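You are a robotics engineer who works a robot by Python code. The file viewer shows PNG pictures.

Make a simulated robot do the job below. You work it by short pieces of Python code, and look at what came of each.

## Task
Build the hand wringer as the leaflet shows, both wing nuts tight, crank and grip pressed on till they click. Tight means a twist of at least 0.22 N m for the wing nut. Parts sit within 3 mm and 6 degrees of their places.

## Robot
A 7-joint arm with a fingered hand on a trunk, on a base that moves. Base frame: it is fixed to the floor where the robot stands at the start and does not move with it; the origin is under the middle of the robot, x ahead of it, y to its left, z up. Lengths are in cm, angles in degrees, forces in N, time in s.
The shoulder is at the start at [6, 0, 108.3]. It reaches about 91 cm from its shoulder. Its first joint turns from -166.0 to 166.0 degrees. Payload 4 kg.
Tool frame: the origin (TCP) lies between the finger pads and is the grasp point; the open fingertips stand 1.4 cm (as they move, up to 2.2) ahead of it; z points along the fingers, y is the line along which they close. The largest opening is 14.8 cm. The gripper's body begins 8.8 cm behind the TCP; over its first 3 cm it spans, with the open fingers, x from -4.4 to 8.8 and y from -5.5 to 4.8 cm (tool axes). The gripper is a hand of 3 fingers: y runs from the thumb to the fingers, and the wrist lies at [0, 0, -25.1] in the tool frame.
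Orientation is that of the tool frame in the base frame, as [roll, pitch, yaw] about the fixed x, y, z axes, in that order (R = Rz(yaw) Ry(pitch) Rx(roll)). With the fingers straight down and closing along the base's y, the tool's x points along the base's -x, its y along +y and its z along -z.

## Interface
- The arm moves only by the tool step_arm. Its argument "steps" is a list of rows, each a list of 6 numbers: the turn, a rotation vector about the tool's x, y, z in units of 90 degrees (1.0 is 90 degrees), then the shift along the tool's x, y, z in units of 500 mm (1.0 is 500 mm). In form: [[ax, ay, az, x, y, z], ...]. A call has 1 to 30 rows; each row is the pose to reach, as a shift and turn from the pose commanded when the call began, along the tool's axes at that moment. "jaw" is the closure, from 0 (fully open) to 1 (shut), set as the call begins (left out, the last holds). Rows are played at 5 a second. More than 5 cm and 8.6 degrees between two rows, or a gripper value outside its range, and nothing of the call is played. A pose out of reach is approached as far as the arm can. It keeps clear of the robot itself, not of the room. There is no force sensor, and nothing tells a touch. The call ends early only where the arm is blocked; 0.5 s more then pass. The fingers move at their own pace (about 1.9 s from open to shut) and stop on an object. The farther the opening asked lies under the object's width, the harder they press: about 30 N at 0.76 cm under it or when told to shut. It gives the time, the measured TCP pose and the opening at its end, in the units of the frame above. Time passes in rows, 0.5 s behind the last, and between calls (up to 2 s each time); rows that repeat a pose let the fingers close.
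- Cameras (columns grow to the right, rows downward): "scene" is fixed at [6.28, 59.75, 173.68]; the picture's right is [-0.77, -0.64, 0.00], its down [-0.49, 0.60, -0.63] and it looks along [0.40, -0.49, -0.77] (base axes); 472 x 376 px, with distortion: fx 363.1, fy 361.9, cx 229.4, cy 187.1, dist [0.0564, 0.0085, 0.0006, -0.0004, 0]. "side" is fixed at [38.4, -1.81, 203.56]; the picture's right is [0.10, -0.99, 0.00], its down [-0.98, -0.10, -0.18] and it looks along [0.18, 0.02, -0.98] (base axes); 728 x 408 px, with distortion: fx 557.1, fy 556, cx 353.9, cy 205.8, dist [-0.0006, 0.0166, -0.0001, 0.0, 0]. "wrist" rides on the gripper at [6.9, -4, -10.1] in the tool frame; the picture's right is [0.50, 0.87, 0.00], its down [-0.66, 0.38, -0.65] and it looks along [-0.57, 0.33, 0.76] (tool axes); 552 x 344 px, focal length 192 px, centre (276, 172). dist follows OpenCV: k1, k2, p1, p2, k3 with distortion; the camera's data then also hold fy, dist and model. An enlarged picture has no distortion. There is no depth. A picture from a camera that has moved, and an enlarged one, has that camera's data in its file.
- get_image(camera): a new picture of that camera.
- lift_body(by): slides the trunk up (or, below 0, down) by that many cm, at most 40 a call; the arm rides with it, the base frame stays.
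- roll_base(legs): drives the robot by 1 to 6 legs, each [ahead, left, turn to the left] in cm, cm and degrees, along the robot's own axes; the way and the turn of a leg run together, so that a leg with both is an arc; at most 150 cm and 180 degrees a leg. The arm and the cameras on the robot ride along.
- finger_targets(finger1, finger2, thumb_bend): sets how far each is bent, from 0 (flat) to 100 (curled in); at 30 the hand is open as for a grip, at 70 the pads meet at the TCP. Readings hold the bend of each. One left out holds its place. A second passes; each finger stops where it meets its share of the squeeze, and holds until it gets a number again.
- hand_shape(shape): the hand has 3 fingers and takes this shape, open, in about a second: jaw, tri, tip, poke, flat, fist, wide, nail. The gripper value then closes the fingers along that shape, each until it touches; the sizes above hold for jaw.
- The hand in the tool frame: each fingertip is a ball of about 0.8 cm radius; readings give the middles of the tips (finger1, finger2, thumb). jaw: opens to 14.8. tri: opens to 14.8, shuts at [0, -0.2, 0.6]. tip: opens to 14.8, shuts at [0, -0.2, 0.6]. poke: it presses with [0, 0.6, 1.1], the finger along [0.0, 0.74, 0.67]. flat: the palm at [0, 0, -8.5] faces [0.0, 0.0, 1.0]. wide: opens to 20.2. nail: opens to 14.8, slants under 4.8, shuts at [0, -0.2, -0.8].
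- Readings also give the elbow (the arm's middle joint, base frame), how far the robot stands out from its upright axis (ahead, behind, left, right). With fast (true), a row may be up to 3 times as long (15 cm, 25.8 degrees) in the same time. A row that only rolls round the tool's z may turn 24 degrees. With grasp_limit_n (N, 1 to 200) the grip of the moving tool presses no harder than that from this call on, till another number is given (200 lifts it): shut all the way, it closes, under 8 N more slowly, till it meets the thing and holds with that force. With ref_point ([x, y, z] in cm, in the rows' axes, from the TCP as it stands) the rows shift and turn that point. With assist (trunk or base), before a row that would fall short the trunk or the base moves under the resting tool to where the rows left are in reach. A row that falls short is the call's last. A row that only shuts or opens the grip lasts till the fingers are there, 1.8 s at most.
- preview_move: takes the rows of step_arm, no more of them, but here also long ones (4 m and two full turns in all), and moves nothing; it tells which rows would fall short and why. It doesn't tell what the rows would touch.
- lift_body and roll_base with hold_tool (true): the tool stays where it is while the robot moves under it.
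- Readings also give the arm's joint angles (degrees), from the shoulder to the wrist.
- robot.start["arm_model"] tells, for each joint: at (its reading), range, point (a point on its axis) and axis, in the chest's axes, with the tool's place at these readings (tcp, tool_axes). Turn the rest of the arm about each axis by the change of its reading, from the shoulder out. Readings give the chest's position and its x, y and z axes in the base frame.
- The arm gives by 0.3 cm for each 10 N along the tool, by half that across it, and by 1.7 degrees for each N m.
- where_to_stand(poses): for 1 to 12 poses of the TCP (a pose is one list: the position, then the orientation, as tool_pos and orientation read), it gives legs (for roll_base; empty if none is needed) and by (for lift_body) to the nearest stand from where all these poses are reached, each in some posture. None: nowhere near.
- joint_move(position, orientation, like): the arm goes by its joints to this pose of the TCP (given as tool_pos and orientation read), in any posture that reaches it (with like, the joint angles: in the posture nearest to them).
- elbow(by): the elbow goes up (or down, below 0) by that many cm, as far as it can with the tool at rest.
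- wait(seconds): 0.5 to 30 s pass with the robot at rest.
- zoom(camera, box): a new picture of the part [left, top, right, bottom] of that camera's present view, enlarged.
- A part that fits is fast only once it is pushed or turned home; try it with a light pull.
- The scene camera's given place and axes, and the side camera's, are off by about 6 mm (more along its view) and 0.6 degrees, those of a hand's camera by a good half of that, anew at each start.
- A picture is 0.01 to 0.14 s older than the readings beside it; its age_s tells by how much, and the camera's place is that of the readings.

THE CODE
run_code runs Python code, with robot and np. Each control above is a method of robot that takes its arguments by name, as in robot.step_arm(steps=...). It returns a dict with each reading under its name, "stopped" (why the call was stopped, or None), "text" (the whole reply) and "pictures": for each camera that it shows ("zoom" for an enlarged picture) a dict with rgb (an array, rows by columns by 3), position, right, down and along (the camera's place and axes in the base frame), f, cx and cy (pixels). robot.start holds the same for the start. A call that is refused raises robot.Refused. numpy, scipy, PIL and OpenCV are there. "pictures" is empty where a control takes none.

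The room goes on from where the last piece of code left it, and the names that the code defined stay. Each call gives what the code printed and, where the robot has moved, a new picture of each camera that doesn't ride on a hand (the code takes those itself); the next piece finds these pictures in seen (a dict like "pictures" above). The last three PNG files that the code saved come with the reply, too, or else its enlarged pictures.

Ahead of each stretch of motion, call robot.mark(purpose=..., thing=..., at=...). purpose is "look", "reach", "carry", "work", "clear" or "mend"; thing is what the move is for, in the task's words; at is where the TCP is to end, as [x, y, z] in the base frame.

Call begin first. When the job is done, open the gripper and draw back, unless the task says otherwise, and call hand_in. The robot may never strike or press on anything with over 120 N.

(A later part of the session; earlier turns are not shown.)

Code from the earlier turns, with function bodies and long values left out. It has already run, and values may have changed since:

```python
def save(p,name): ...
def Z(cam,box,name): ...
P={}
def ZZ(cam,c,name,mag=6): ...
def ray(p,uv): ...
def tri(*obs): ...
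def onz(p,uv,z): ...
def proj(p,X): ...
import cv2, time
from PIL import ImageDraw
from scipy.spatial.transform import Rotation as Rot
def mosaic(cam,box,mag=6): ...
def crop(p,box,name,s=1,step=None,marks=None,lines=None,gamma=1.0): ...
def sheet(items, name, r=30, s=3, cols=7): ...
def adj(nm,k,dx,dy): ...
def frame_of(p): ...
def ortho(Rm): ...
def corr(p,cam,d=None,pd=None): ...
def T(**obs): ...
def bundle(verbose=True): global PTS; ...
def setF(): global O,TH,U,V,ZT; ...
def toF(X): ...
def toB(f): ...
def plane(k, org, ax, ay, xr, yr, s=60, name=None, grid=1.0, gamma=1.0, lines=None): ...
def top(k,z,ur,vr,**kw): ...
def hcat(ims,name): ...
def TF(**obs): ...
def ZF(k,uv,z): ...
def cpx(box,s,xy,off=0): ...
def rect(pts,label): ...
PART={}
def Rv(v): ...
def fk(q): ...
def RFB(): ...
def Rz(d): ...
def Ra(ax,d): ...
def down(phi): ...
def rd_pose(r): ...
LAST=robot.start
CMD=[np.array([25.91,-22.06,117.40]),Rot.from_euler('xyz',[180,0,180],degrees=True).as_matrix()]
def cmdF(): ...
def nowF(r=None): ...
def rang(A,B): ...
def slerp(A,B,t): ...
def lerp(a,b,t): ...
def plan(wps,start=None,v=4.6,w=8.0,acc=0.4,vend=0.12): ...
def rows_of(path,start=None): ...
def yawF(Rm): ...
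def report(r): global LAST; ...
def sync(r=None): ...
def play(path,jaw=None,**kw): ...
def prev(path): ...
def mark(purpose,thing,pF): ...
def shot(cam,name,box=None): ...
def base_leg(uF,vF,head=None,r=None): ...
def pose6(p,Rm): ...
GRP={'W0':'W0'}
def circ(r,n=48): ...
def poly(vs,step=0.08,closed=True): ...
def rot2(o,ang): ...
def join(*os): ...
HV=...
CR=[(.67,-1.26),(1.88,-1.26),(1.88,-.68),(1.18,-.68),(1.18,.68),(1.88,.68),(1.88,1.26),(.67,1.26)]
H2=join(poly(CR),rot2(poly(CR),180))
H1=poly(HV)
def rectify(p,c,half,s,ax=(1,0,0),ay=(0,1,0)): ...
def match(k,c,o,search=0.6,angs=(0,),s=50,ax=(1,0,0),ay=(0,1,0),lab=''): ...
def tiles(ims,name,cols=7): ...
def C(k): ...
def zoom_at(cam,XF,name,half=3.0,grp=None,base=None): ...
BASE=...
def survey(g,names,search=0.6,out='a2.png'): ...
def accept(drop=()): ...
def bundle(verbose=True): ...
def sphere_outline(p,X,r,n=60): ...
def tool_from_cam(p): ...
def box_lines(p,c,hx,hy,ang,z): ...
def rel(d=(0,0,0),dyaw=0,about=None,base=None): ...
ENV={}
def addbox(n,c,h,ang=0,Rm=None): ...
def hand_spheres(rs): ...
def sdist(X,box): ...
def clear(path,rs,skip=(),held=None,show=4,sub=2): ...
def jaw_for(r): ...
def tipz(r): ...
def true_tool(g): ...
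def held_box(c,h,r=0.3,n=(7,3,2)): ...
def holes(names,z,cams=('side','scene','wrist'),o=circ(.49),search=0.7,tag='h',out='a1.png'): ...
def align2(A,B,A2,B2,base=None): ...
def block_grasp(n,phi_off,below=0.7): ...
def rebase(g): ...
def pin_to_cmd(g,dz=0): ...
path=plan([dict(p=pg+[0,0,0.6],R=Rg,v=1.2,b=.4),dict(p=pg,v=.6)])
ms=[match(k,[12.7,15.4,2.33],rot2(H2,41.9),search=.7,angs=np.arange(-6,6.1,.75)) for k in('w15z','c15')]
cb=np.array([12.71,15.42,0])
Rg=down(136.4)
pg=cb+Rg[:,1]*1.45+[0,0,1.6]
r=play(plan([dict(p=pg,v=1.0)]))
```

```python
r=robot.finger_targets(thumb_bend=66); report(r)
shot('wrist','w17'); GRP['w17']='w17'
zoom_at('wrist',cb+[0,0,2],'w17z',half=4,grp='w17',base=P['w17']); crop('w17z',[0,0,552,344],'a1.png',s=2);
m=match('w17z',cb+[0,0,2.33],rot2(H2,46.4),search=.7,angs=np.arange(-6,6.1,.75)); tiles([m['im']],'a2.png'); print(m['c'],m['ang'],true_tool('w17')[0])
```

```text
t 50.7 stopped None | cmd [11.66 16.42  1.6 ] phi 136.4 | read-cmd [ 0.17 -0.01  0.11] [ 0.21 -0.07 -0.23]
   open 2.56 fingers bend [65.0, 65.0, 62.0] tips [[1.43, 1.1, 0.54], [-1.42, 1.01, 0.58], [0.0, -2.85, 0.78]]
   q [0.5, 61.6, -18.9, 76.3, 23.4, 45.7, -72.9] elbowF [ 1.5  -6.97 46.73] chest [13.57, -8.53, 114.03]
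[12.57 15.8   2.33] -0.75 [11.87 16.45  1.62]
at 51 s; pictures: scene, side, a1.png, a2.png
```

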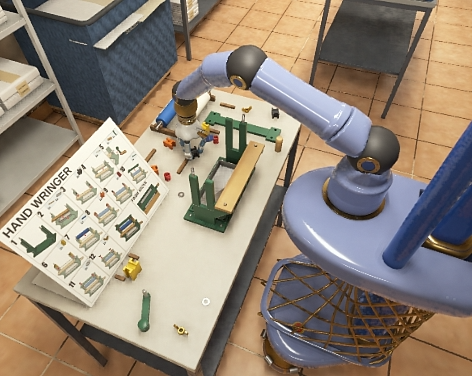

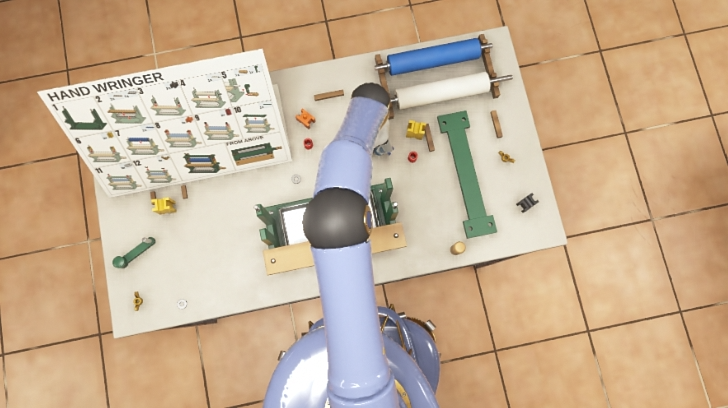

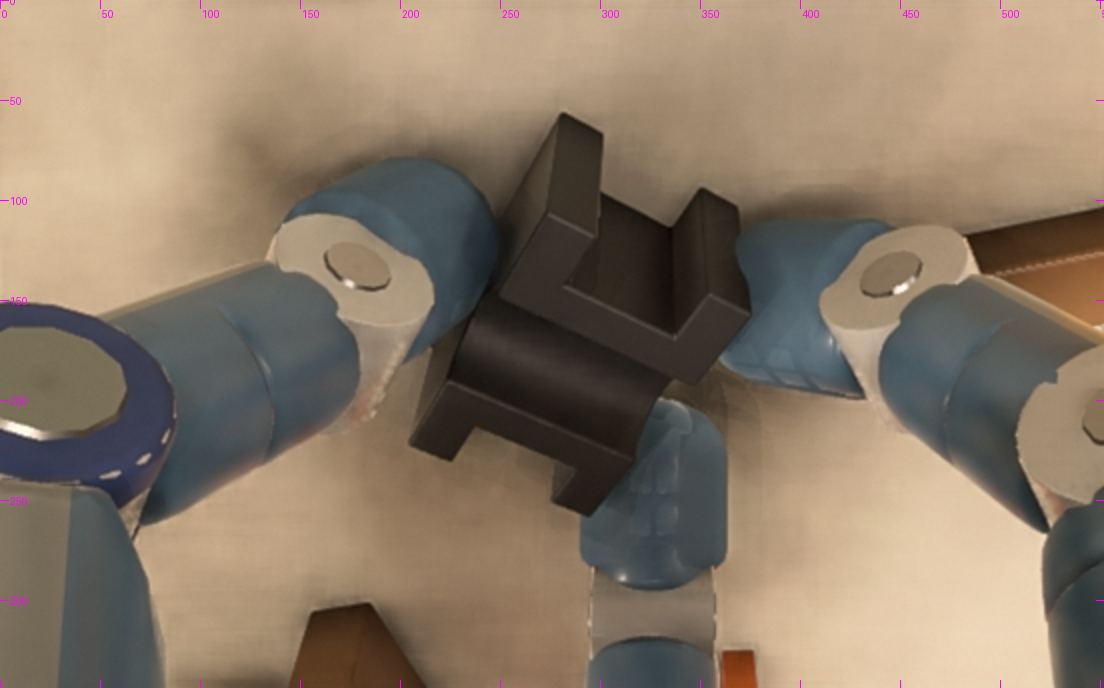

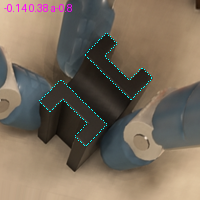

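```python
def box_edges(c,h,ang=0,which='all'):
    c=np.array(c,float);h=np.array(h,float);Rm=Rz(ang);E=[]
    for ax in range(3):
        o=[i for i in range(3) if i!=ax]
        for s1 in(-1,1):
            for s2 in(-1,1):
                a=np.zeros(3);a[o[0]]=s1*h[o[0]];a[o[1]]=s2*h[o[1]];b=a.copy();a[ax]=-h[ax];b[ax]=h[ax]
                if which=='all' or (which=='vert' and ax==2) or (which=='top' and ax!=2 and a[2]>0): E.append((c+Rm@a,c+Rm@b))
    return E
def upright(s):
    u=12.46*s;E=[]
    for vc in(-2.32,2.32):
        E+=box_edges([u,vc,(8.6+20.45)/2],[.6,1.05,(20.45-8.6)/2],which='vert')+box_edges([u,vc,20.45],[.6,1.05,0.001],which='top')+box_edges([u,vc,21.03],[.41,.87,.001],which='top')
    E+=[(np.array([u+d,-1.27,8.57]),np.array([u+d,1.27,8.57])) for d in(-.6,.6)]
    return E
def hblock(h,groove='top'):
    # block edges in its own axes (x long, top at z=0)
    E=[]; V3=lambda v,z:np.array([v[0],v[1],z])
    rings=[CR,[(-a,-b) for a,b in CR]] if groove=='top' else [HV]
    for ring in rings: E+=[(V3(a,0),V3(b,0)) for a,b in zip(ring,ring[1:]+ring[:1])]
    E+=[(V3(v,0),V3(v,-h)) for v in HV]
    for a,b in zip(HV,HV[1:]+HV[:1]):
        if abs(a[0]-b[0])>3: E+=[(V3(a,-h),V3((np.sign(a[0])*.7,a[1]),-h)),(V3(b,-h),V3((np.sign(b[0])*.7,b[1]),-h))]
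        else: E.append((V3(a,-h),V3(b,-h)))
    B=[([0,0,-h/2-(.33 if groove=='top' else 0)],[1.18,1.26,h/2-(.33 if groove=='top' else 0)])]+[([sx*1.27,sy*.97,-h/2],[.61,.29,h/2]) for sx in(-1,1) for sy in(-1,1)]+[([sx*.925,0,-h/2],[.255,1.26,h/2]) for sx in(-1,1)]
    return E,B
def place(EB,c,Rm):
    c=np.array(c,float); return [(c+Rm@a,c+Rm@b) for a,b in EB[0]],[(c+Rm@np.array(bc_),np.array(bh),Rm) for bc_,bh in EB[1]]
def hidden(o,X,boxes,spheres=None,shr=0.05):
    hid=np.zeros(len(X),bool); D=X-o
    for c,h,Rm in boxes:
        oo=(o-c)@Rm; dd=D@Rm; dd[np.abs(dd)<1e-9]=1e-9; hh=np.maximum(h-shr,1e-3); t1=(-hh-oo)/dd;t2=(hh-oo)/dd
        tn=np.minimum(t1,t2).max(1);tf=np.maximum(t1,t2).min(1); hid|=(tn<tf)&(tn<0.999)&(tf>0)
    if spheres is not None:
        Ln=np.linalg.norm(D,axis=1); Dn=D/Ln[:,None]
        for s in spheres:
            w=s[:3]-o
            if np.linalg.norm(w)<s[3]+.3: continue
            t=Dn@w; hid|=(w@w-t*t<(s[3]+.1)**2)&(t>0)&(t<Ln)
    return hid
def hand_now():
    p,Rm=cmdF(); t=np.array(LAST['fingertips']); S,N=hand_spheres(np.hypot(t[:,0],t[:,1])); return np.c_[p+S[:,:3]@Rm.T,S[:,3]]
def frame_boxes():
    B=[]
    for s in(-1,1):
        for vc in(-2.32,2.32): B+=[(np.array([12.46*s,vc,10.2]),np.array([.6,1.05,10.25]),np.eye(3)),(np.array([12.46*s,vc,20.7]),np.array([.41,.87,.33]),np.eye(3))]
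    return B+[ENV[k] for k in ENV if k[:3] in('web','stu','brk') or k in('board','white','blue')]
def edgefit(ks,E,boxes=(),own=(),spheres=None,sig=(.3,.3,.3,0,0,0),about=None,search=0.35,name=None,step=0.12,s=2,crops=None,quiet=False):
    Xs=[];Ts=[]
    for a,b in E:
        L_=np.linalg.norm(b-a); n=max(1,int(L_/step)); t=(np.arange(n)+.5)/n; Xs.append(a+t[:,None]*(b-a)); Ts.append(np.tile((b-a)/L_,(n,1)))
    X=np.vstack(Xs);Tn=np.vstack(Ts); about=X.mean(0) if about is None else np.array(about,float); sig=np.maximum(np.array(sig,float),1e-4); data=[]
    for k in ks:
        p=C(k); o=toF(p['position']); uv=proj(p,toB(X)); Hh,Ww=p['rgb'].shape[:2]
        ok=(uv[:,0]>3)&(uv[:,0]<Ww-3)&(uv[:,1]>3)&(uv[:,1]<Hh-3)&((toB(X)-p['position'])@p['along']>1)&~hidden(o,X,list(boxes)+list(own),spheres)
        x0=int(max(0,uv[ok,0].min()-60)) if ok.any() else 0; y0=int(max(0,uv[ok,1].min()-60)) if ok.any() else 0
        img=np.asarray(p['rgb'])[y0:int(uv[ok,1].max()+60) if ok.any() else 10,x0:int(uv[ok,0].max()+60) if ok.any() else 10]
        data.append((k,p,ok,cv2.GaussianBlur(np.sqrt(np.maximum(img.astype(np.float32),1)),(0,0),0.8),np.array([x0,y0])))
    def tf(x,Y): return about+(Y-about)@Rv(np.radians(x[3:])).T+x[:3]
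    x=np.zeros(6)
    for it,rad in enumerate(search*np.array([1,.7,.5,.35,.25,.2,.15])):
        rad=max(rad,0.035); J=[];rr=[];ww=[];found={}
        for k,p,ok,img,off in data:
            if not ok.any(): continue
            Y=tf(x,X[ok]); uv=proj(p,toB(Y)); t=proj(p,toB(Y+Tn[ok]*.01))-uv; t/=np.linalg.norm(t,axis=1)[:,None]+1e-12; n=np.c_[-t[:,1],t[:,0]]
            ppc=p['f']/((toB(Y)-p['position'])@p['along']); g=np.linspace(-2,2,41); offs=g[None]*np.maximum(rad*ppc,1.2)[:,None]; G=0
            for dt in(-1.5,0,1.5):
                q=uv[:,None]+offs[...,None]*n[:,None]+dt*t[:,None]-off-0.5
                f=lambda d:cv2.remap(img,(q[...,0]+d*n[:,None,0]).astype(np.float32),(q[...,1]+d*n[:,None,1]).astype(np.float32),cv2.INTER_LINEAR,borderMode=cv2.BORDER_REPLICATE)
                G=G+f(.7)-f(-.7)
            G=np.linalg.norm(G,axis=2)/3; pk=(G>=np.roll(G,1,1))&(G>=np.roll(G,-1,1)); pk[:,[0,-1]]=False
            Sx=np.sqrt(G)*pk*np.exp(-g**2/2); j=Sx.argmax(1); i=np.arange(len(j)); d=offs[i,j]; w=np.clip(G[i,j]/0.5,0,1)*(Sx[i,j]>0)/(1+(d/np.maximum(rad*ppc,1.2))**2*2)
            Jk=np.array([((proj(p,toB(tf(x+np.eye(6)[m]*1e-3,X[ok])))-uv)*n).sum(1)/1e-3 for m in range(6)]).T
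            sg=np.hypot(1.0,0.04*ppc)*3; J.append(Jk/sg[:,None]); rr.append(d/sg); ww.append(w); found[k]=(uv,d/ppc,w)
        J=np.vstack(J);rr=np.concatenate(rr);ww=np.concatenate(ww); A=(J*ww[:,None]).T@J+np.diag(1/sig**2); x=x+np.linalg.solve(A,(J*ww[:,None]).T@rr-x/sig**2)
    sd=np.sqrt(np.diag(np.linalg.inv(A)))
    if not quiet: print('fit',x,'sd',sd,'n',int(ww.sum()))
    if name:
        ims=[]
        for k,p,ok,img,off in data:
            if not ok.any(): continue
            uv=proj(p,toB(tf(x,X[ok]))); Hh,Ww=p['rgb'].shape[:2]; b=[max(0,uv[:,0].min()-25),max(0,uv[:,1].min()-25),min(Ww,uv[:,0].max()+25),min(Hh,uv[:,1].max()+25)]; b=[int(v) for v in b]
            sc=min(1400/len(ks)/(b[2]-b[0]),650/(b[3]-b[1]),4); im=crop(p,b,None,s=sc,gamma=0.75); dr=ImageDraw.Draw(im)
            for q,w in zip(uv,found[k][2]): Xp,Yp=(q[0]-b[0])*sc-.5,(q[1]-b[1])*sc-.5; dr.rectangle([Xp-.4,Yp-.4,Xp+.4,Yp+.4],fill=(0,255,255) if w>.3 else (255,0,0))
            ims.append(im)
        hcat(ims,name)
    return x
UOFF={}
for s,n in((-1,'a1.png'),(1,'a2.png')):
    UOFF[s]=edgefit(['S0','C0'],upright(s),frame_boxes()[:8]+[ENV[k] for k in ENV if k[:3] in('web','stu','brk')],search=.12,name=n)[:3]
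# block in the hand
E,B=place(hblock(2.35),[12.57,15.8,2.35],Rz(45.65)); x=edgefit(['w17z'],E,own=B,spheres=hand_now(),sig=(.2,.2,.2,3,3,3),about=[12.57,15.8,2.35],search=.12,name='a3.png')
```

```text
fit [-0.02 -0.01 -0.11 -0.    0.   -0.  ] sd [0.01 0.01 0.03 0.   0.   0.  ] n 1096
fit [ 0.05 -0.05 -0.1  -0.   -0.    0.  ] sd [0.01 0.01 0.03 0.   0.   0.  ] n 1041
fit [-0.01 -0.01  0.01  0.07  0.    0.56] sd [0.02 0.06 0.08 0.98 0.85 0.62] n 187
at 51 s; pictures: a1.png, a2.png, a3.png
```

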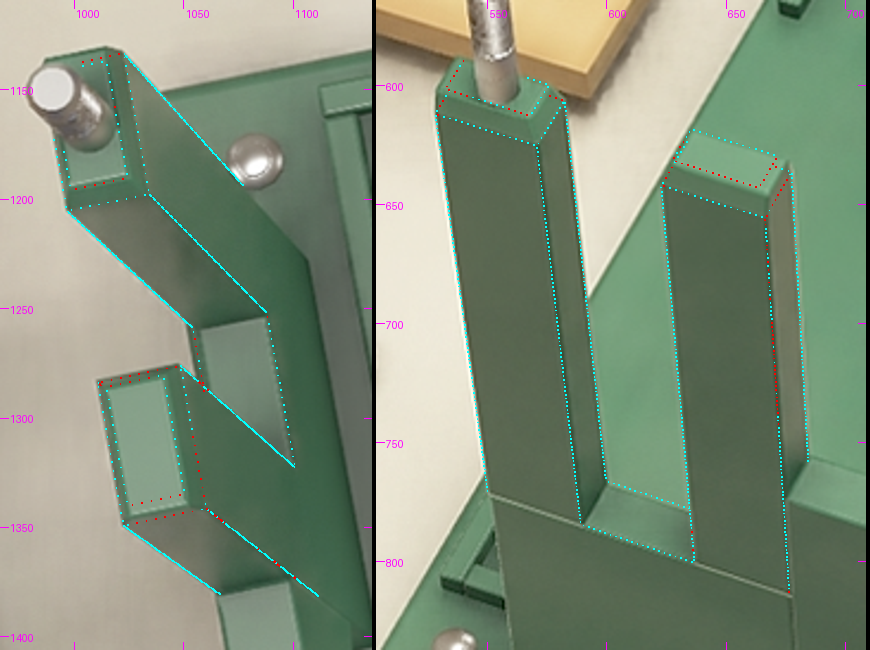

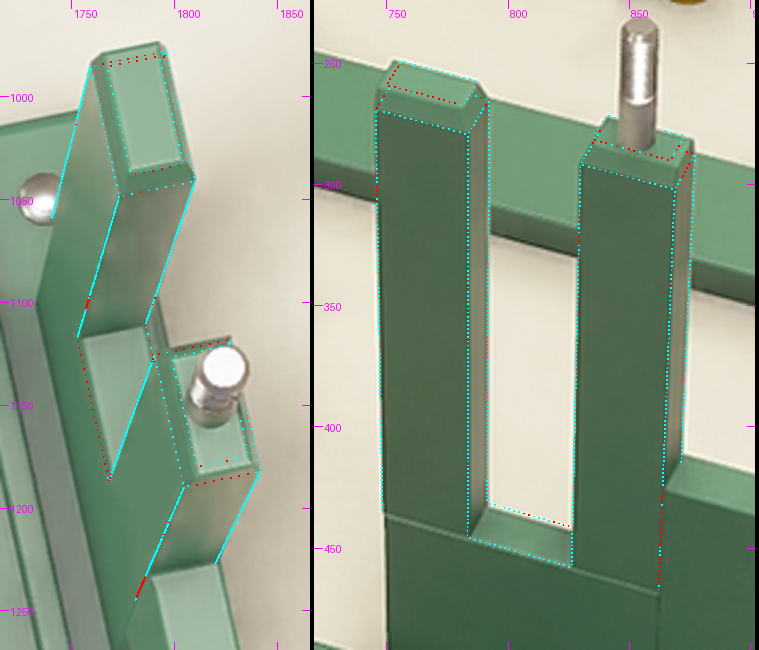

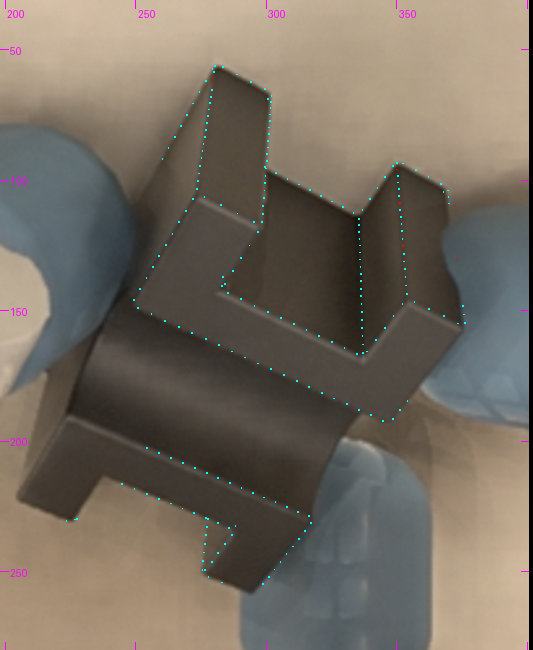

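```python
SLOT={-1:np.array([-12.48,-0.01,0]),1:np.array([12.51,-0.05,0])}
def upright(s):
    u,v0=SLOT[s][:2];E=[]
    for vc in(-2.32,2.32):
        E+=box_edges([u,v0+vc,(8.55+20.35)/2],[.6,1.05,(20.35-8.55)/2],which='vert')+box_edges([u,v0+vc,20.35],[.6,1.05,0.001],which='top')+box_edges([u,v0+vc,21.05],[.41,.87,.001],which='top')
    E+=[(np.array([u+d,v0-1.27,8.52]),np.array([u+d,v0+1.27,8.52])) for d in(-.6,.6)]
    return E
def frame_boxes():
    B=[]
    for s in(-1,1):
        for vc in(-2.32,2.32): B+=[(SLOT[s]+[0,vc,10.17],np.array([.6,1.05,10.17]),np.eye(3)),(SLOT[s]+[0,vc,20.7],np.array([.41,.87,.35]),np.eye(3))]
    return B+[ENV[k] for k in ENV if k[:3] in('web','stu','brk') or k in('board','white','blue')]
def to_tool(g,c,Rm):
    a,Ra_=true_tool(g); return Ra_.T@(np.array(c,float)-a),Ra_.T@Rm
def tool_for(inh,c,Rm):
    Rt=Rm@inh[1].T; return np.array(c,float)-Rt@inh[0],Rt
def from_tool(pose,inh): return pose[0]+pose[1]@inh[0],pose[1]@inh[1]
INH=to_tool('w17',[12.56,15.79,2.36],Rz(46.2)); print(INH)
def block_spheres(inh,h):
    return np.array([list(inh[0]+inh[1]@[x,y,-z])+[.25] for x in(-1.63,1.63) for y in(-1.0,1.0) for z in(.25,h-.25)]+[list(inh[0]+inh[1]@[x,0,-h+.25])+[.25] for x in(-.93,.93)])
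ENV.pop('blk1')
ph,Rh=tool_for(INH,SLOT[-1]+[0,-0.05,21.65+2.35],Rz(90)); mark('carry','black bearing block',ph-[0,0,7.3])
p0=cmdF()[0]
path=plan([dict(p=p0+[0,0,5],b=2.5,v=3),dict(p=[3,11,28],R=down(155),b=6),dict(p=ph+[0,-.1,6.5],R=Rh,b=3),dict(p=ph,v=2)])
clear(path[1:],[1.8,1.8,2.85],held=block_spheres(INH,2.35)); prev(path)
r=play(path)
def look_slot(g,s,h,groove='top',inh=None):
    """pin the wrist picture to the commanded pose; fit held block and upright; returns in-hand pose and the upright's apparent offset"""
    inh=inh or INH; shot('wrist',g); GRP[g]=g; pin_to_cmd(g); c,Rm=from_tool(true_tool(g),inh)
    zoom_at('wrist',(c+SLOT[s]+[0,0,19.5])/2,g+'z',half=5.0,grp=g,base=P[g])
    E,B=place(hblock(h,groove),c,Rm); hs=hand_now()
    x=edgefit([g+'z'],E,boxes=frame_boxes(),own=B,spheres=hs,sig=(.15,.15,.08,2,2,2),about=c,search=.15,name='a1.png')
    c2=c+x[:3]; R2=Rv(np.radians(x[3:]))@Rm; E,B=place(hblock(h,groove),c2,R2)
    y=edgefit([g+'z'],upright(s),boxes=B,own=frame_boxes(),spheres=hs,sig=(.3,.3,.12,0,0,0),search=.22,name='a2.png')
    zoom_at('scene',c2-[0,0,2],g+'c',half=4,base=BASE['scene'])
    z=edgefit([g+'c'],place(hblock(h,groove),c2-y[:3],R2)[0],boxes=frame_boxes(),own=place(hblock(h,groove),c2-y[:3],R2)[1],spheres=hs,sig=(.15,.15,.1,0,0,0),search=.12,name='a3.png')
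    print('block bottom rel. slot',c2+R2@[0,0,-h]-y[:3]-SLOT[s],'rot',Rot.from_matrix(R2@Rz(90).T).as_rotvec()*57.3,'| scene check',z[:3])
    return to_tool(g,c2,R2),y[:3]
inh,off=look_slot('w18',-1,2.35)
```

```text
(array([ 0.  , -0.96, -0.74]), array([[-1., -0., -0.],
       [-0.,  1.,  0.],
       [ 0.,  0., -1.]]))
clear: [('studL', (0.43, 'held', 13)), ('postFL', (0.65, 'held', 13)), ('postBL', (0.68, 'held', 13)), ('postBR', (3.2, 'cam', 1))] | max wrist dist 56.0
15 rows; every row is in reach
fingertips at the last pose, as now bent (base frame): [[50.3, 18.1, 103.0], [52.9, 19.0, 103.0], [52.7, 14.9, 102.8]]
t 54.1 stopped None | cmd [-13.44  -0.06  23.26] phi -179.9 | read-cmd [-0.03  0.05  0.16] [-0.02 -0.1  -0.22]
   open 2.38 fingers bend [65.0, 66.0, 62.0] tips [[1.35, 1.01, 0.68], [-1.33, 0.94, 0.65], [0.03, -2.65, 0.8]]
   q [-28.1, 16.1, -9.9, 111.6, 3.4, 52.5, -73.6] elbowF [ -5.56 -26.81  65.26] chest [13.56, -8.59, 114.16]
fit [-0.16 -0.02 -0.    2.23 -0.71 -0.28] sd [0.03 0.04 0.06 1.04 0.95 0.8 ] n 148
fit [-0.04 -0.05 -0.06 -0.    0.    0.  ] sd [0.02 0.04 0.09 0.   0.   0.  ] n 308
fit [ 0.01 -0.01  0.    0.    0.   -0.  ] sd [0.08 0.05 0.09 0.   0.   0.  ] n 48
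block bottom rel. slot [-0.08  0.06 21.71] rot [ 2.13 -0.78 -0.38] | scene check [ 0.01 -0.01  0.  ]
at 54 s; pictures: scene, side, a1.png, a2.png, a3.png
```

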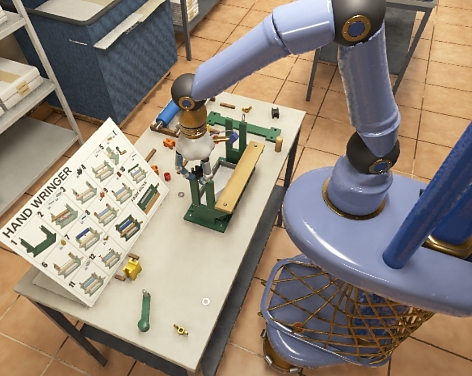

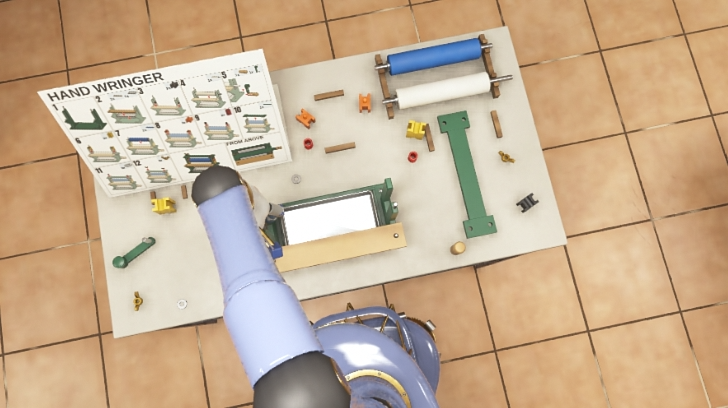

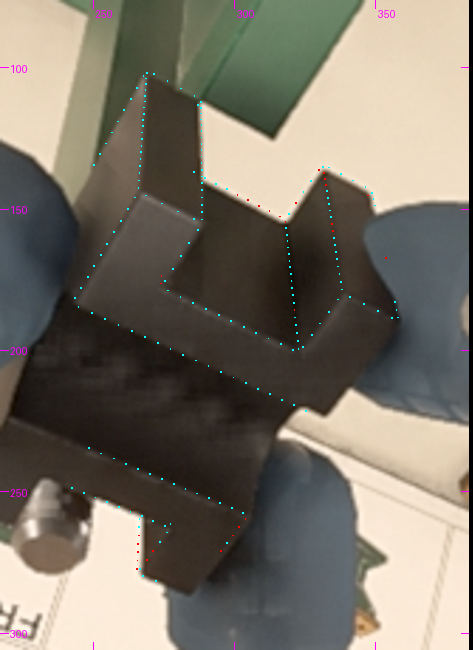

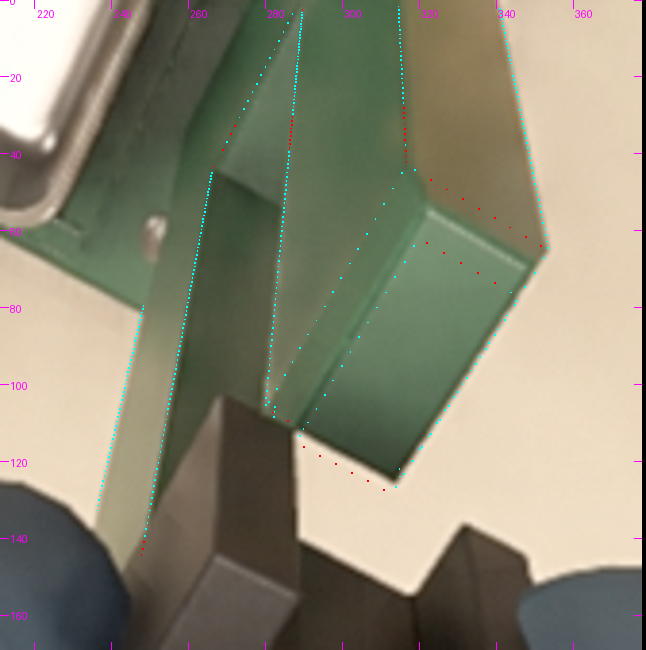

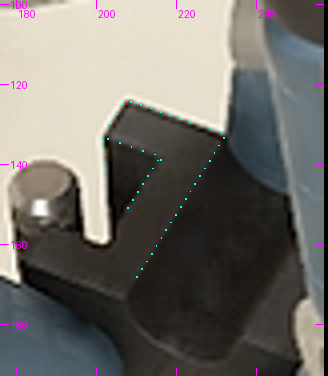

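```python
def upright(s):
    u,v0=SLOT[s][:2];E=[]
    for vc in(-2.32,2.32):
        E+=box_edges([u,v0+vc,(8.55+20.35)/2],[.6,1.05,(20.35-8.55)/2],which='vert')+box_edges([u,v0+vc*1.04,21.05],[.43,.92,.001],which='top')
    E+=[(np.array([u+d,v0-1.27,8.52]),np.array([u+d,v0+1.27,8.52])) for d in(-.6,.6)]
    return E
def slide_in(inh,off,s,h,zend,rotgain=0.6,ztop=21.0):
    pose=true_tool_last; c,Rm=from_tool(pose,inh); bot=c+Rm@[0,0,-h]-off; tgtR=Rz(90) if rang(Rm,Rz(90))<90 else Rz(-90)
    rv=Rot.from_matrix(tgtR@Rm.T).as_rotvec()*[rotgain,rotgain,1]; Rr=Rv(rv); p,Rc=cmdF()
    d=SLOT[s]-bot; d[2]=0; p1=bot+Rr@(p-bot)+d; R1=Rr@Rc
    z1=p1[2]-(bot[2]-ztop-0.15)
    return [dict(p=[p1[0],p1[1],z1],R=R1,v=.5,b=.15),dict(p=[p1[0],p1[1],z1-1.2],v=.5,b=.1),dict(p=[p1[0],p1[1],zend],v=1.5)]
true_tool_last=true_tool('w18')
w=slide_in(inh,off,-1,2.35,15.8); path=plan(w); print(np.array([q[0] for q in path])); clear(path,[1.75,1.75,2.7],show=5)
r=play(path)
shot('wrist','w19'); GRP['w19']='w19'; pin_to_cmd('w19'); c,Rm=from_tool(true_tool('w19'),inh)
zoom_at('wrist',c,'w19z',half=4,grp='w19',base=P['w19']); E,B=place(hblock(2.35),c,Rm)
x=edgefit(['w19z'],E,boxes=frame_boxes(),own=B,spheres=hand_now(),sig=(.2,.2,.3,3,3,3),about=c,search=.15,name='a1.png')
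zoom_at('scene',c,'c19',half=8,base=BASE['scene']); crop('c19',[0,0,472,376],'a2.png',s=2);
```

```text
[[-13.36  -0.08  22.79]
 [-13.34  -0.09  22.32]
 [-13.34  -0.09  21.84]
 [-13.34  -0.09  21.12]
 [-13.34  -0.09  19.69]
 [-13.34  -0.09  18.26]
 [-13.34  -0.09  16.83]
 [-13.34  -0.09  15.8 ]]
clear: [('postFL', (0.18, 'f1', 4)), ('postBL', (0.21, 'f2', 4)), ('studL', (0.38, 'palm', 7)), ('board', (2.84, 'f1', 7)), ('brkL', (3.26, 'f1', 7))] | max wrist dist 43.2
t 56.3 stopped None | cmd [-13.34  -0.09  15.8 ] phi -179.5 | read-cmd [0.05 0.08 0.11] [-0.25  0.23 -0.41]
   open 2.38 fingers bend [65.0, 66.0, 62.0] tips [[1.35, 1.01, 0.68], [-1.27, 1.01, 0.64], [0.03, -2.65, 0.8]]
   q [-27.3, 24.9, -10.6, 115.0, 8.5, 41.8, -79.1] elbowF [ -7.21 -22.71  63.28] chest [13.65, -8.57, 114.31]
fit [-0.02 -0.    0.01  0.13 -0.43  0.15] sd [0.05 0.09 0.14 1.52 1.13 1.32] n 86
at 56 s; pictures: scene, side, a1.png, a2.png
```

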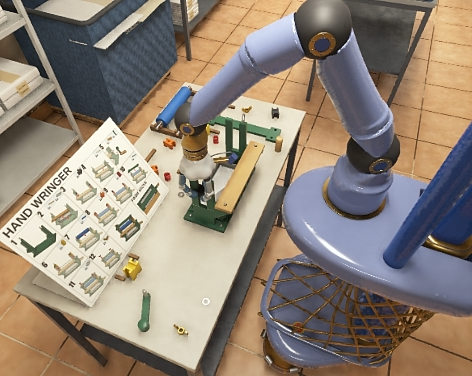

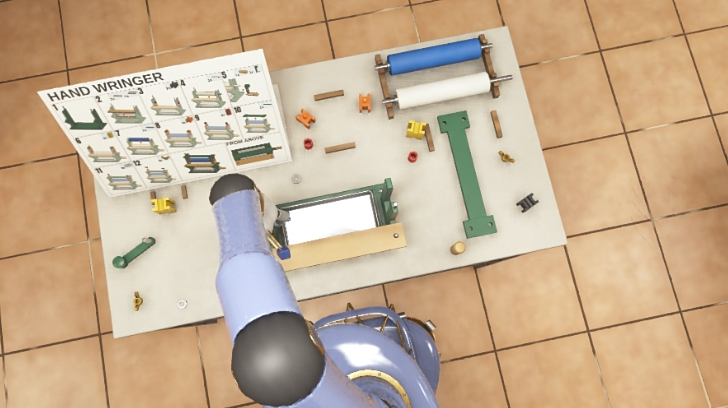

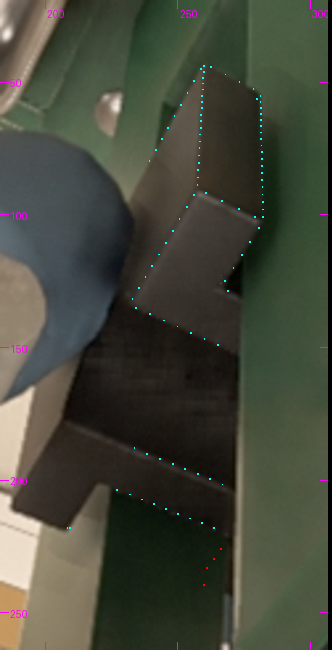

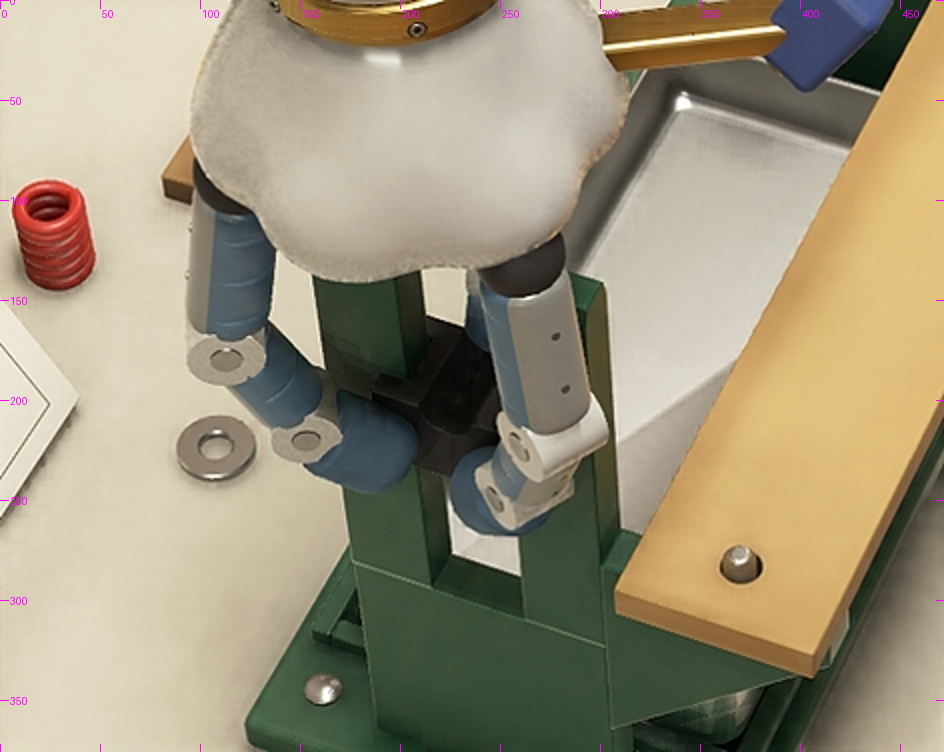

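```python
def release_block(zup=27.5,thumb=51):
    p0,R0=cmdF(); mark('clear','bearing block',[p0[0],p0[1],zup])
    r=robot.finger_targets(thumb_bend=thumb); report(r)
    return [dict(p=p0+R0[:,1]*0.55,v=.35,b=.05),dict(p=p0+R0[:,1]*0.6+[0,0,.3],v=.3,b=.1),dict(p=p0+R0[:,1]*0.6+[0,0,zup-p0[2]],b=2.5,v=3.5)]
w=release_block()
def block_grasp(n,phi_off,zt):
    c=toF(PTS[n]); Rg=down(PART[n][1]-0.3+phi_off); g=c+Rg[:,1]*1.5; g[2]=zt; return g,Rg
pg,Rg=block_grasp('blk2',90,1.62); print(pg,yawF(Rg))
path=plan(w+[dict(p=[18,-2,28.5],R=down(140),b=8),dict(p=pg+[-2,0,14],R=Rg,b=5),dict(p=pg+[0,0,3.3])])
clear(path,[1.6,1.6,4.3],show=5); clear([(pg,Rg)],[1.6,1.6,4.3]); prev(path)
```

```text
t 57.5 stopped None | cmd [-13.34  -0.09  15.8 ] phi -179.5 | read-cmd [-0.05  0.2   0.07] [-0.15  0.33 -0.31]
   open 3.81 fingers bend [66.0, 67.0, 52.0] tips [[1.4, 0.83, 0.68], [-1.22, 0.69, 0.52], [0.0, -4.29, 0.65]]
   q [-27.4, 24.9, -10.5, 115.0, 8.6, 41.7, -79.0] elbowF [ -7.11 -22.62  63.05] chest [13.59, -8.53, 114.34]
[43.45 -2.92  1.62] 113.20710568756179
clear: [('studL', (0.33, 'palm', 0)), ('postFL', (0.46, 'f1', 0)), ('postBL', (0.48, 'f2', 0)), ('blk2', (1.44, 'f1', 21)), ('studR', (2.77, 'f1', 11))] | max wrist dist 56.3
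clear: [('blk2', (0.08, 'f2', 0)), ('table', (0.2, 'f1', 0)), ('bar', (4.77, 'f1', 0)), ('nutB', (5.42, 'f2', 0))] | max wrist dist 56.6
22 rows; every row is in reach
fingertips at the last pose, as now bent (base frame): [[65.9, -35.9, 84.6], [67.6, -38.0, 84.7], [63.0, -40.3, 84.5]]
at 57 s; pictures: scene, side
```

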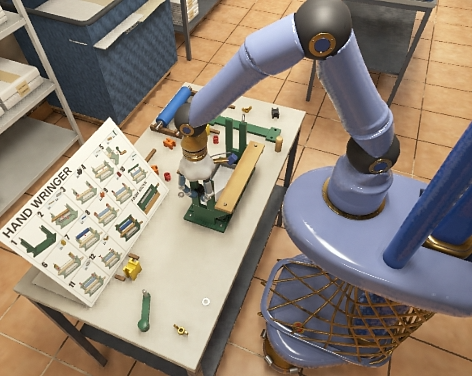

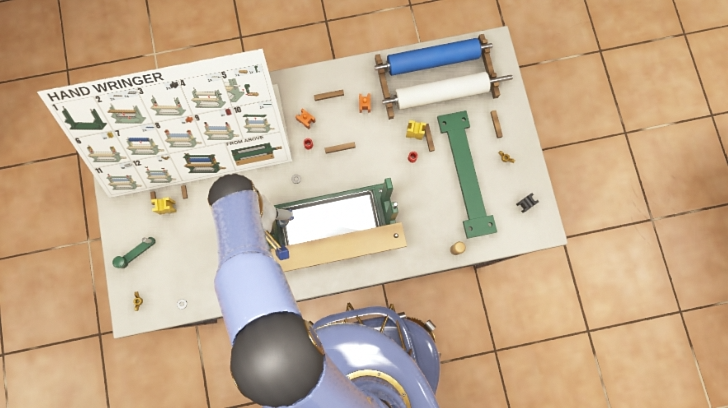

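```python
zoom_at('scene',[-12.5,0,13],'c20',half=8,base=BASE['scene']); crop('c20',[0,0,472,376],'a1.png',s=1.6)
mark('reach','black bearing block',pg)
r=play(path)
zoom_at('scene',[-12.5,0,11],'c21',half=6,base=BASE['scene'])
E,B=place(hblock(2.35),SLOT[-1]+[0,0,10.87],Rz(90)); x=edgefit(['c21'],E,boxes=frame_boxes(),own=B,sig=(.05,.1,.3,0,0,0),search=.2,name='a3.png')
survey('w21',['blk2','barFL','barFR','barNL','barNR'],out='a2.png')
```

```text
t 62.3 stopped None | cmd [43.45 -2.92  4.92] phi 113.2 | read-cmd [-0.09 -0.08 -0.1 ] [ 0.07  0.35 -0.13]
   open 3.48 fingers bend [68.0, 69.0, 51.0] tips [[1.25, 0.46, 0.47], [-1.19, 0.22, 0.23], [-0.02, -4.38, 0.58]]
   q [33.3, 60.6, -29.2, 76.8, 33.2, 51.4, -94.4] elbowF [ 18.51 -13.71  47.75] chest [13.7, -8.53, 114.26]
fit [ 0.   -0.03 -0.01  0.   -0.   -0.  ] sd [0.05 0.03 0.08 0.   0.   0.  ] n 159
at 62 s; pictures: scene, side, a1.png, a3.png, a2.png
```

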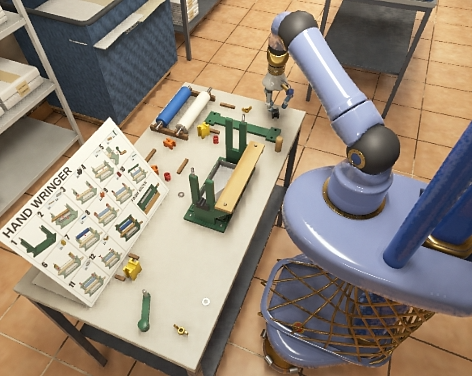

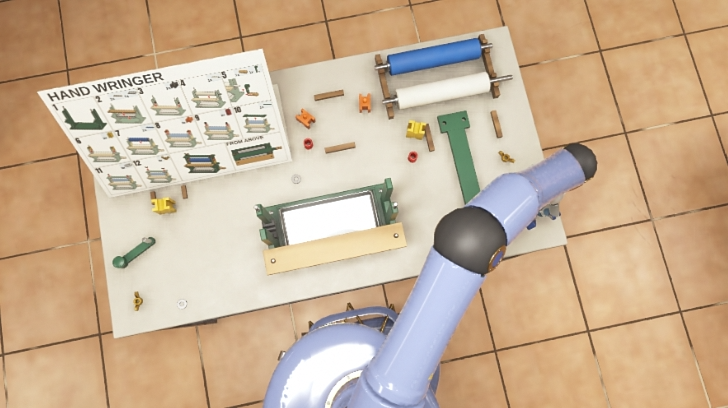

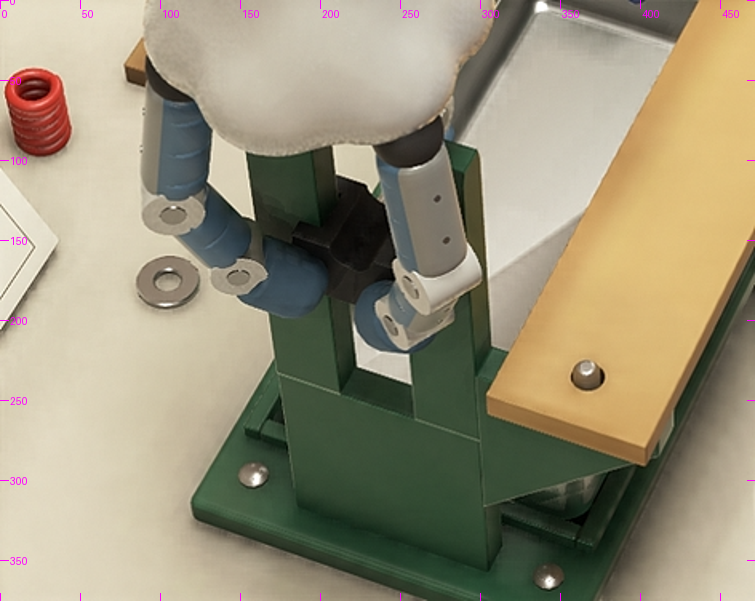

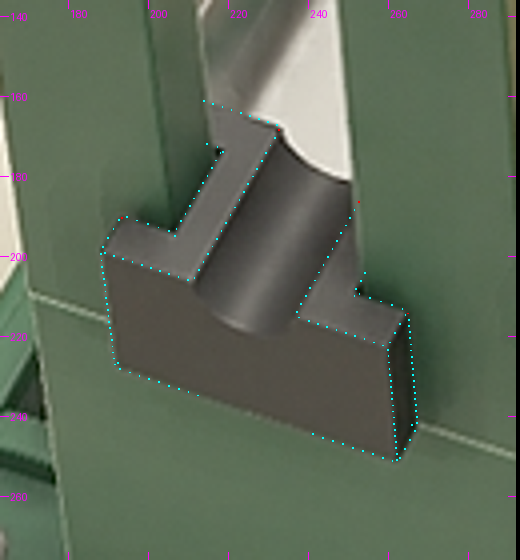

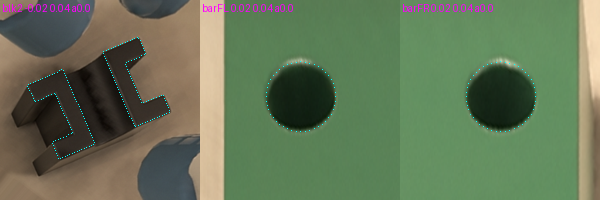

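```python
addbox('blkL',SLOT[-1]+[0,0,9.7],[1.88,1.26,1.18],90)
accept(); bundle(); rebase('w21')
pg,Rg=block_grasp('blk2',90,1.55)
r=robot.finger_targets(finger1=65.5,finger2=65.5,thumb_bend=52); report(r)
r=play(plan([dict(p=pg,R=Rg,v=1.2)]))
r=robot.finger_targets(thumb_bend=66); report(r)
def look_held(g,c,ang,h,groove='top'):
    shot('wrist',g); GRP[g]=g; pin_to_cmd(g); c=np.array(c,float)
    zoom_at('wrist',c-[0,0,h/2],g+'z',half=max(4,h),grp=g,base=P[g])
    m=match(g+'z',c,rot2(H2 if groove=='top' else H1,ang),search=.7,angs=np.arange(-5,5.1,1))
    E,B=place(hblock(h,groove),m['c'],Rz(ang+m['ang'])); x=edgefit([g+'z'],E,own=B,spheres=hand_now(),sig=(.15,.15,.1,1.5,1.5,2),about=m['c'],search=.12,name='a1.png')
    inh=to_tool(g,m['c']+x[:3],Rv(np.radians(x[3:]))@Rz(ang+m['ang'])); print('in hand',inh[0],Rot.from_matrix(inh[1]@np.diag([-1,1,-1])).as_rotvec()*57.3); return inh
INH=look_held('w22',toF(PTS['blk2'])+Rg[:,1]*.4,PART['blk2'][1]-.3,2.35)
```

```text
rms 0.42 big []
wrist [-0.03 -0.14 -0.13  0.04  0.16 -0.18] [0.07 0.17 0.21 0.08 0.08 0.08] | O [55.88  4.8  80.26] moved [ 0. -0.  0.] sd [0.08 0.08 0.27] TH 17.64
   w21 [-0.02 -0.01  0.01 -0.01  0.01  0.02]
   w4 [ 0.01 -0.02  0.03 -0.01 -0.01 -0.01]
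   w6 [ 0.   -0.08  0.01 -0.02 -0.   -0.01]
rebase by [-0.09 -0.09 -0.08] [-0.01  0.34 -0.09]
t 63.2 stopped None | cmd [43.35 -3.02  4.84] phi 113.1 | read-cmd [ 0.03  0.01 -0.02] [ 0.11 -0.07  0.06]
   open 3.74 fingers bend [65.0, 65.0, 52.0] tips [[1.57, 0.78, 0.62], [-1.49, 0.78, 0.6], [0.03, -4.11, 0.64]]
   q [33.3, 60.6, -29.2, 76.8, 33.2, 51.3, -94.4] elbowF [ 18.5  -13.72  47.74] chest [13.7, -8.54, 114.26]
t 64.2 stopped None | cmd [43.44 -2.91  1.55] phi 113.2 | read-cmd [-0.02  0.09  0.04] [-0.01 -0.22 -0.05]
   open 3.74 fingers bend [65.0, 65.0, 52.0] tips [[1.57, 0.78, 0.62], [-1.49, 0.78, 0.6], [0.03, -4.11, 0.64]]
   q [34.2, 64.0, -27.6, 75.8, 33.9, 48.1, -94.6] elbowF [ 19.18 -13.08  45.82] chest [13.7, -8.54, 114.26]
t 65.5 stopped None | cmd [43.44 -2.91  1.55] phi 113.2 | read-cmd [-0.03  0.08  0.08] [ 0.12 -0.28 -0.05]
   open 2.6 fingers bend [64.0, 64.0, 63.0] tips [[1.45, 1.06, 0.6], [-1.52, 1.18, 0.66], [0.0, -2.69, 0.87]]
   q [34.2, 64.0, -27.6, 75.8, 34.0, 48.1, -94.6] elbowF [ 19.13 -13.25  46.08] chest [13.7, -8.54, 114.26]
fit [ 0.01  0.   -0.01 -0.02 -0.14  0.3 ] sd [0.03 0.04 0.07 0.83 0.77 0.59] n 181
in hand [ 0.09 -0.86 -0.75] [ 0.14  0.08 -0.4 ]
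at 65 s; pictures: scene, side, a1.png
```

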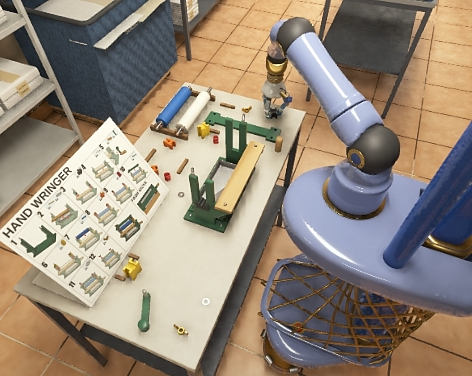

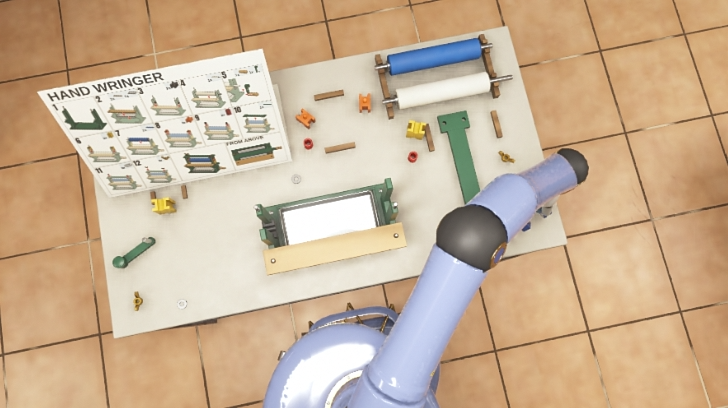

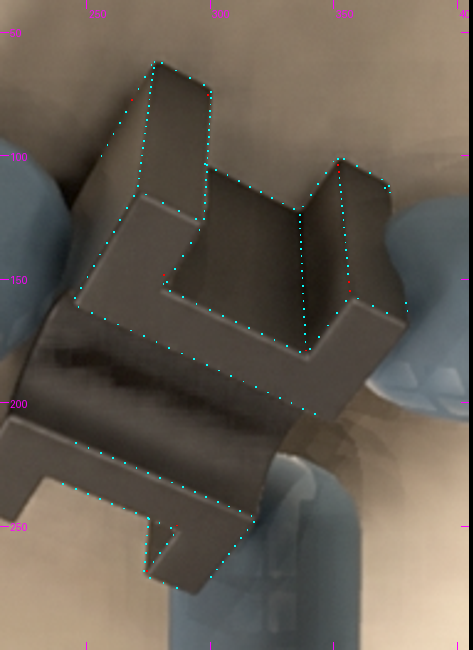

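```python
ENV.pop('blk2')
ph,Rh=tool_for(INH,SLOT[1]+[0,0.05,21.65+2.35],Rz(90)); mark('carry','black bearing block',ph-[0,0,7.3])
p0=cmdF()[0]
path=plan([dict(p=p0+[0,0,5],b=2.5,v=3),dict(p=[26,-1,28.5],R=down(160),b=7),dict(p=ph+[0,.1,6.5],R=Rh,b=3),dict(p=ph,v=2)])
clear(path[1:],[1.8,1.8,2.85],held=block_spheres(INH,2.35)); prev(path)
r=play(path)
inh,off=look_slot('w23',1,2.35)
```

```text
clear: [('studR', (0.37, 'held', 13)), ('postFR', (0.67, 'held', 13)), ('postBR', (0.67, 'held', 13)), ('table', (4.23, 'held', 0))] | max wrist dist 56.0
15 rows; every row is in reach
fingertips at the last pose, as now bent (base frame): [[57.9, -5.7, 102.9], [60.7, -4.8, 102.9], [60.4, -8.8, 102.6]]
t 69.1 stopped None | cmd [11.65  0.1  23.25] phi 179.6 | read-cmd [ 0.04 -0.07  0.08] [ 0.21 -0.45 -0.05]
   open 2.5 fingers bend [65.0, 65.0, 62.0] tips [[1.55, 0.89, 0.54], [-1.46, 0.84, 0.66], [-0.08, -2.79, 0.81]]
   q [-0.1, 16.3, -19.3, 112.9, 6.5, 51.7, -112.3] elbowF [  1.3  -25.51  65.1 ] chest [13.56, -8.55, 114.25]
fit [ 0.11  0.03 -0.01  0.23  1.59 -0.57] sd [0.03 0.04 0.06 1.04 1.03 0.65] n 153
fit [-0.06 -0.02  0.    0.    0.    0.  ] sd [0.02 0.04 0.1  0.   0.   0.  ] n 310
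fit [-0.11 -0.01 -0.06 -0.    0.    0.  ] sd [0.1  0.05 0.08 0.   0.   0.  ] n 39
block bottom rel. slot [ 0.11  0.1  21.64] rot [ 0.3   1.3  -0.55] | scene check [-0.11 -0.01 -0.06]
at 69 s; pictures: scene, side, a1.png, a2.png, a3.png
```

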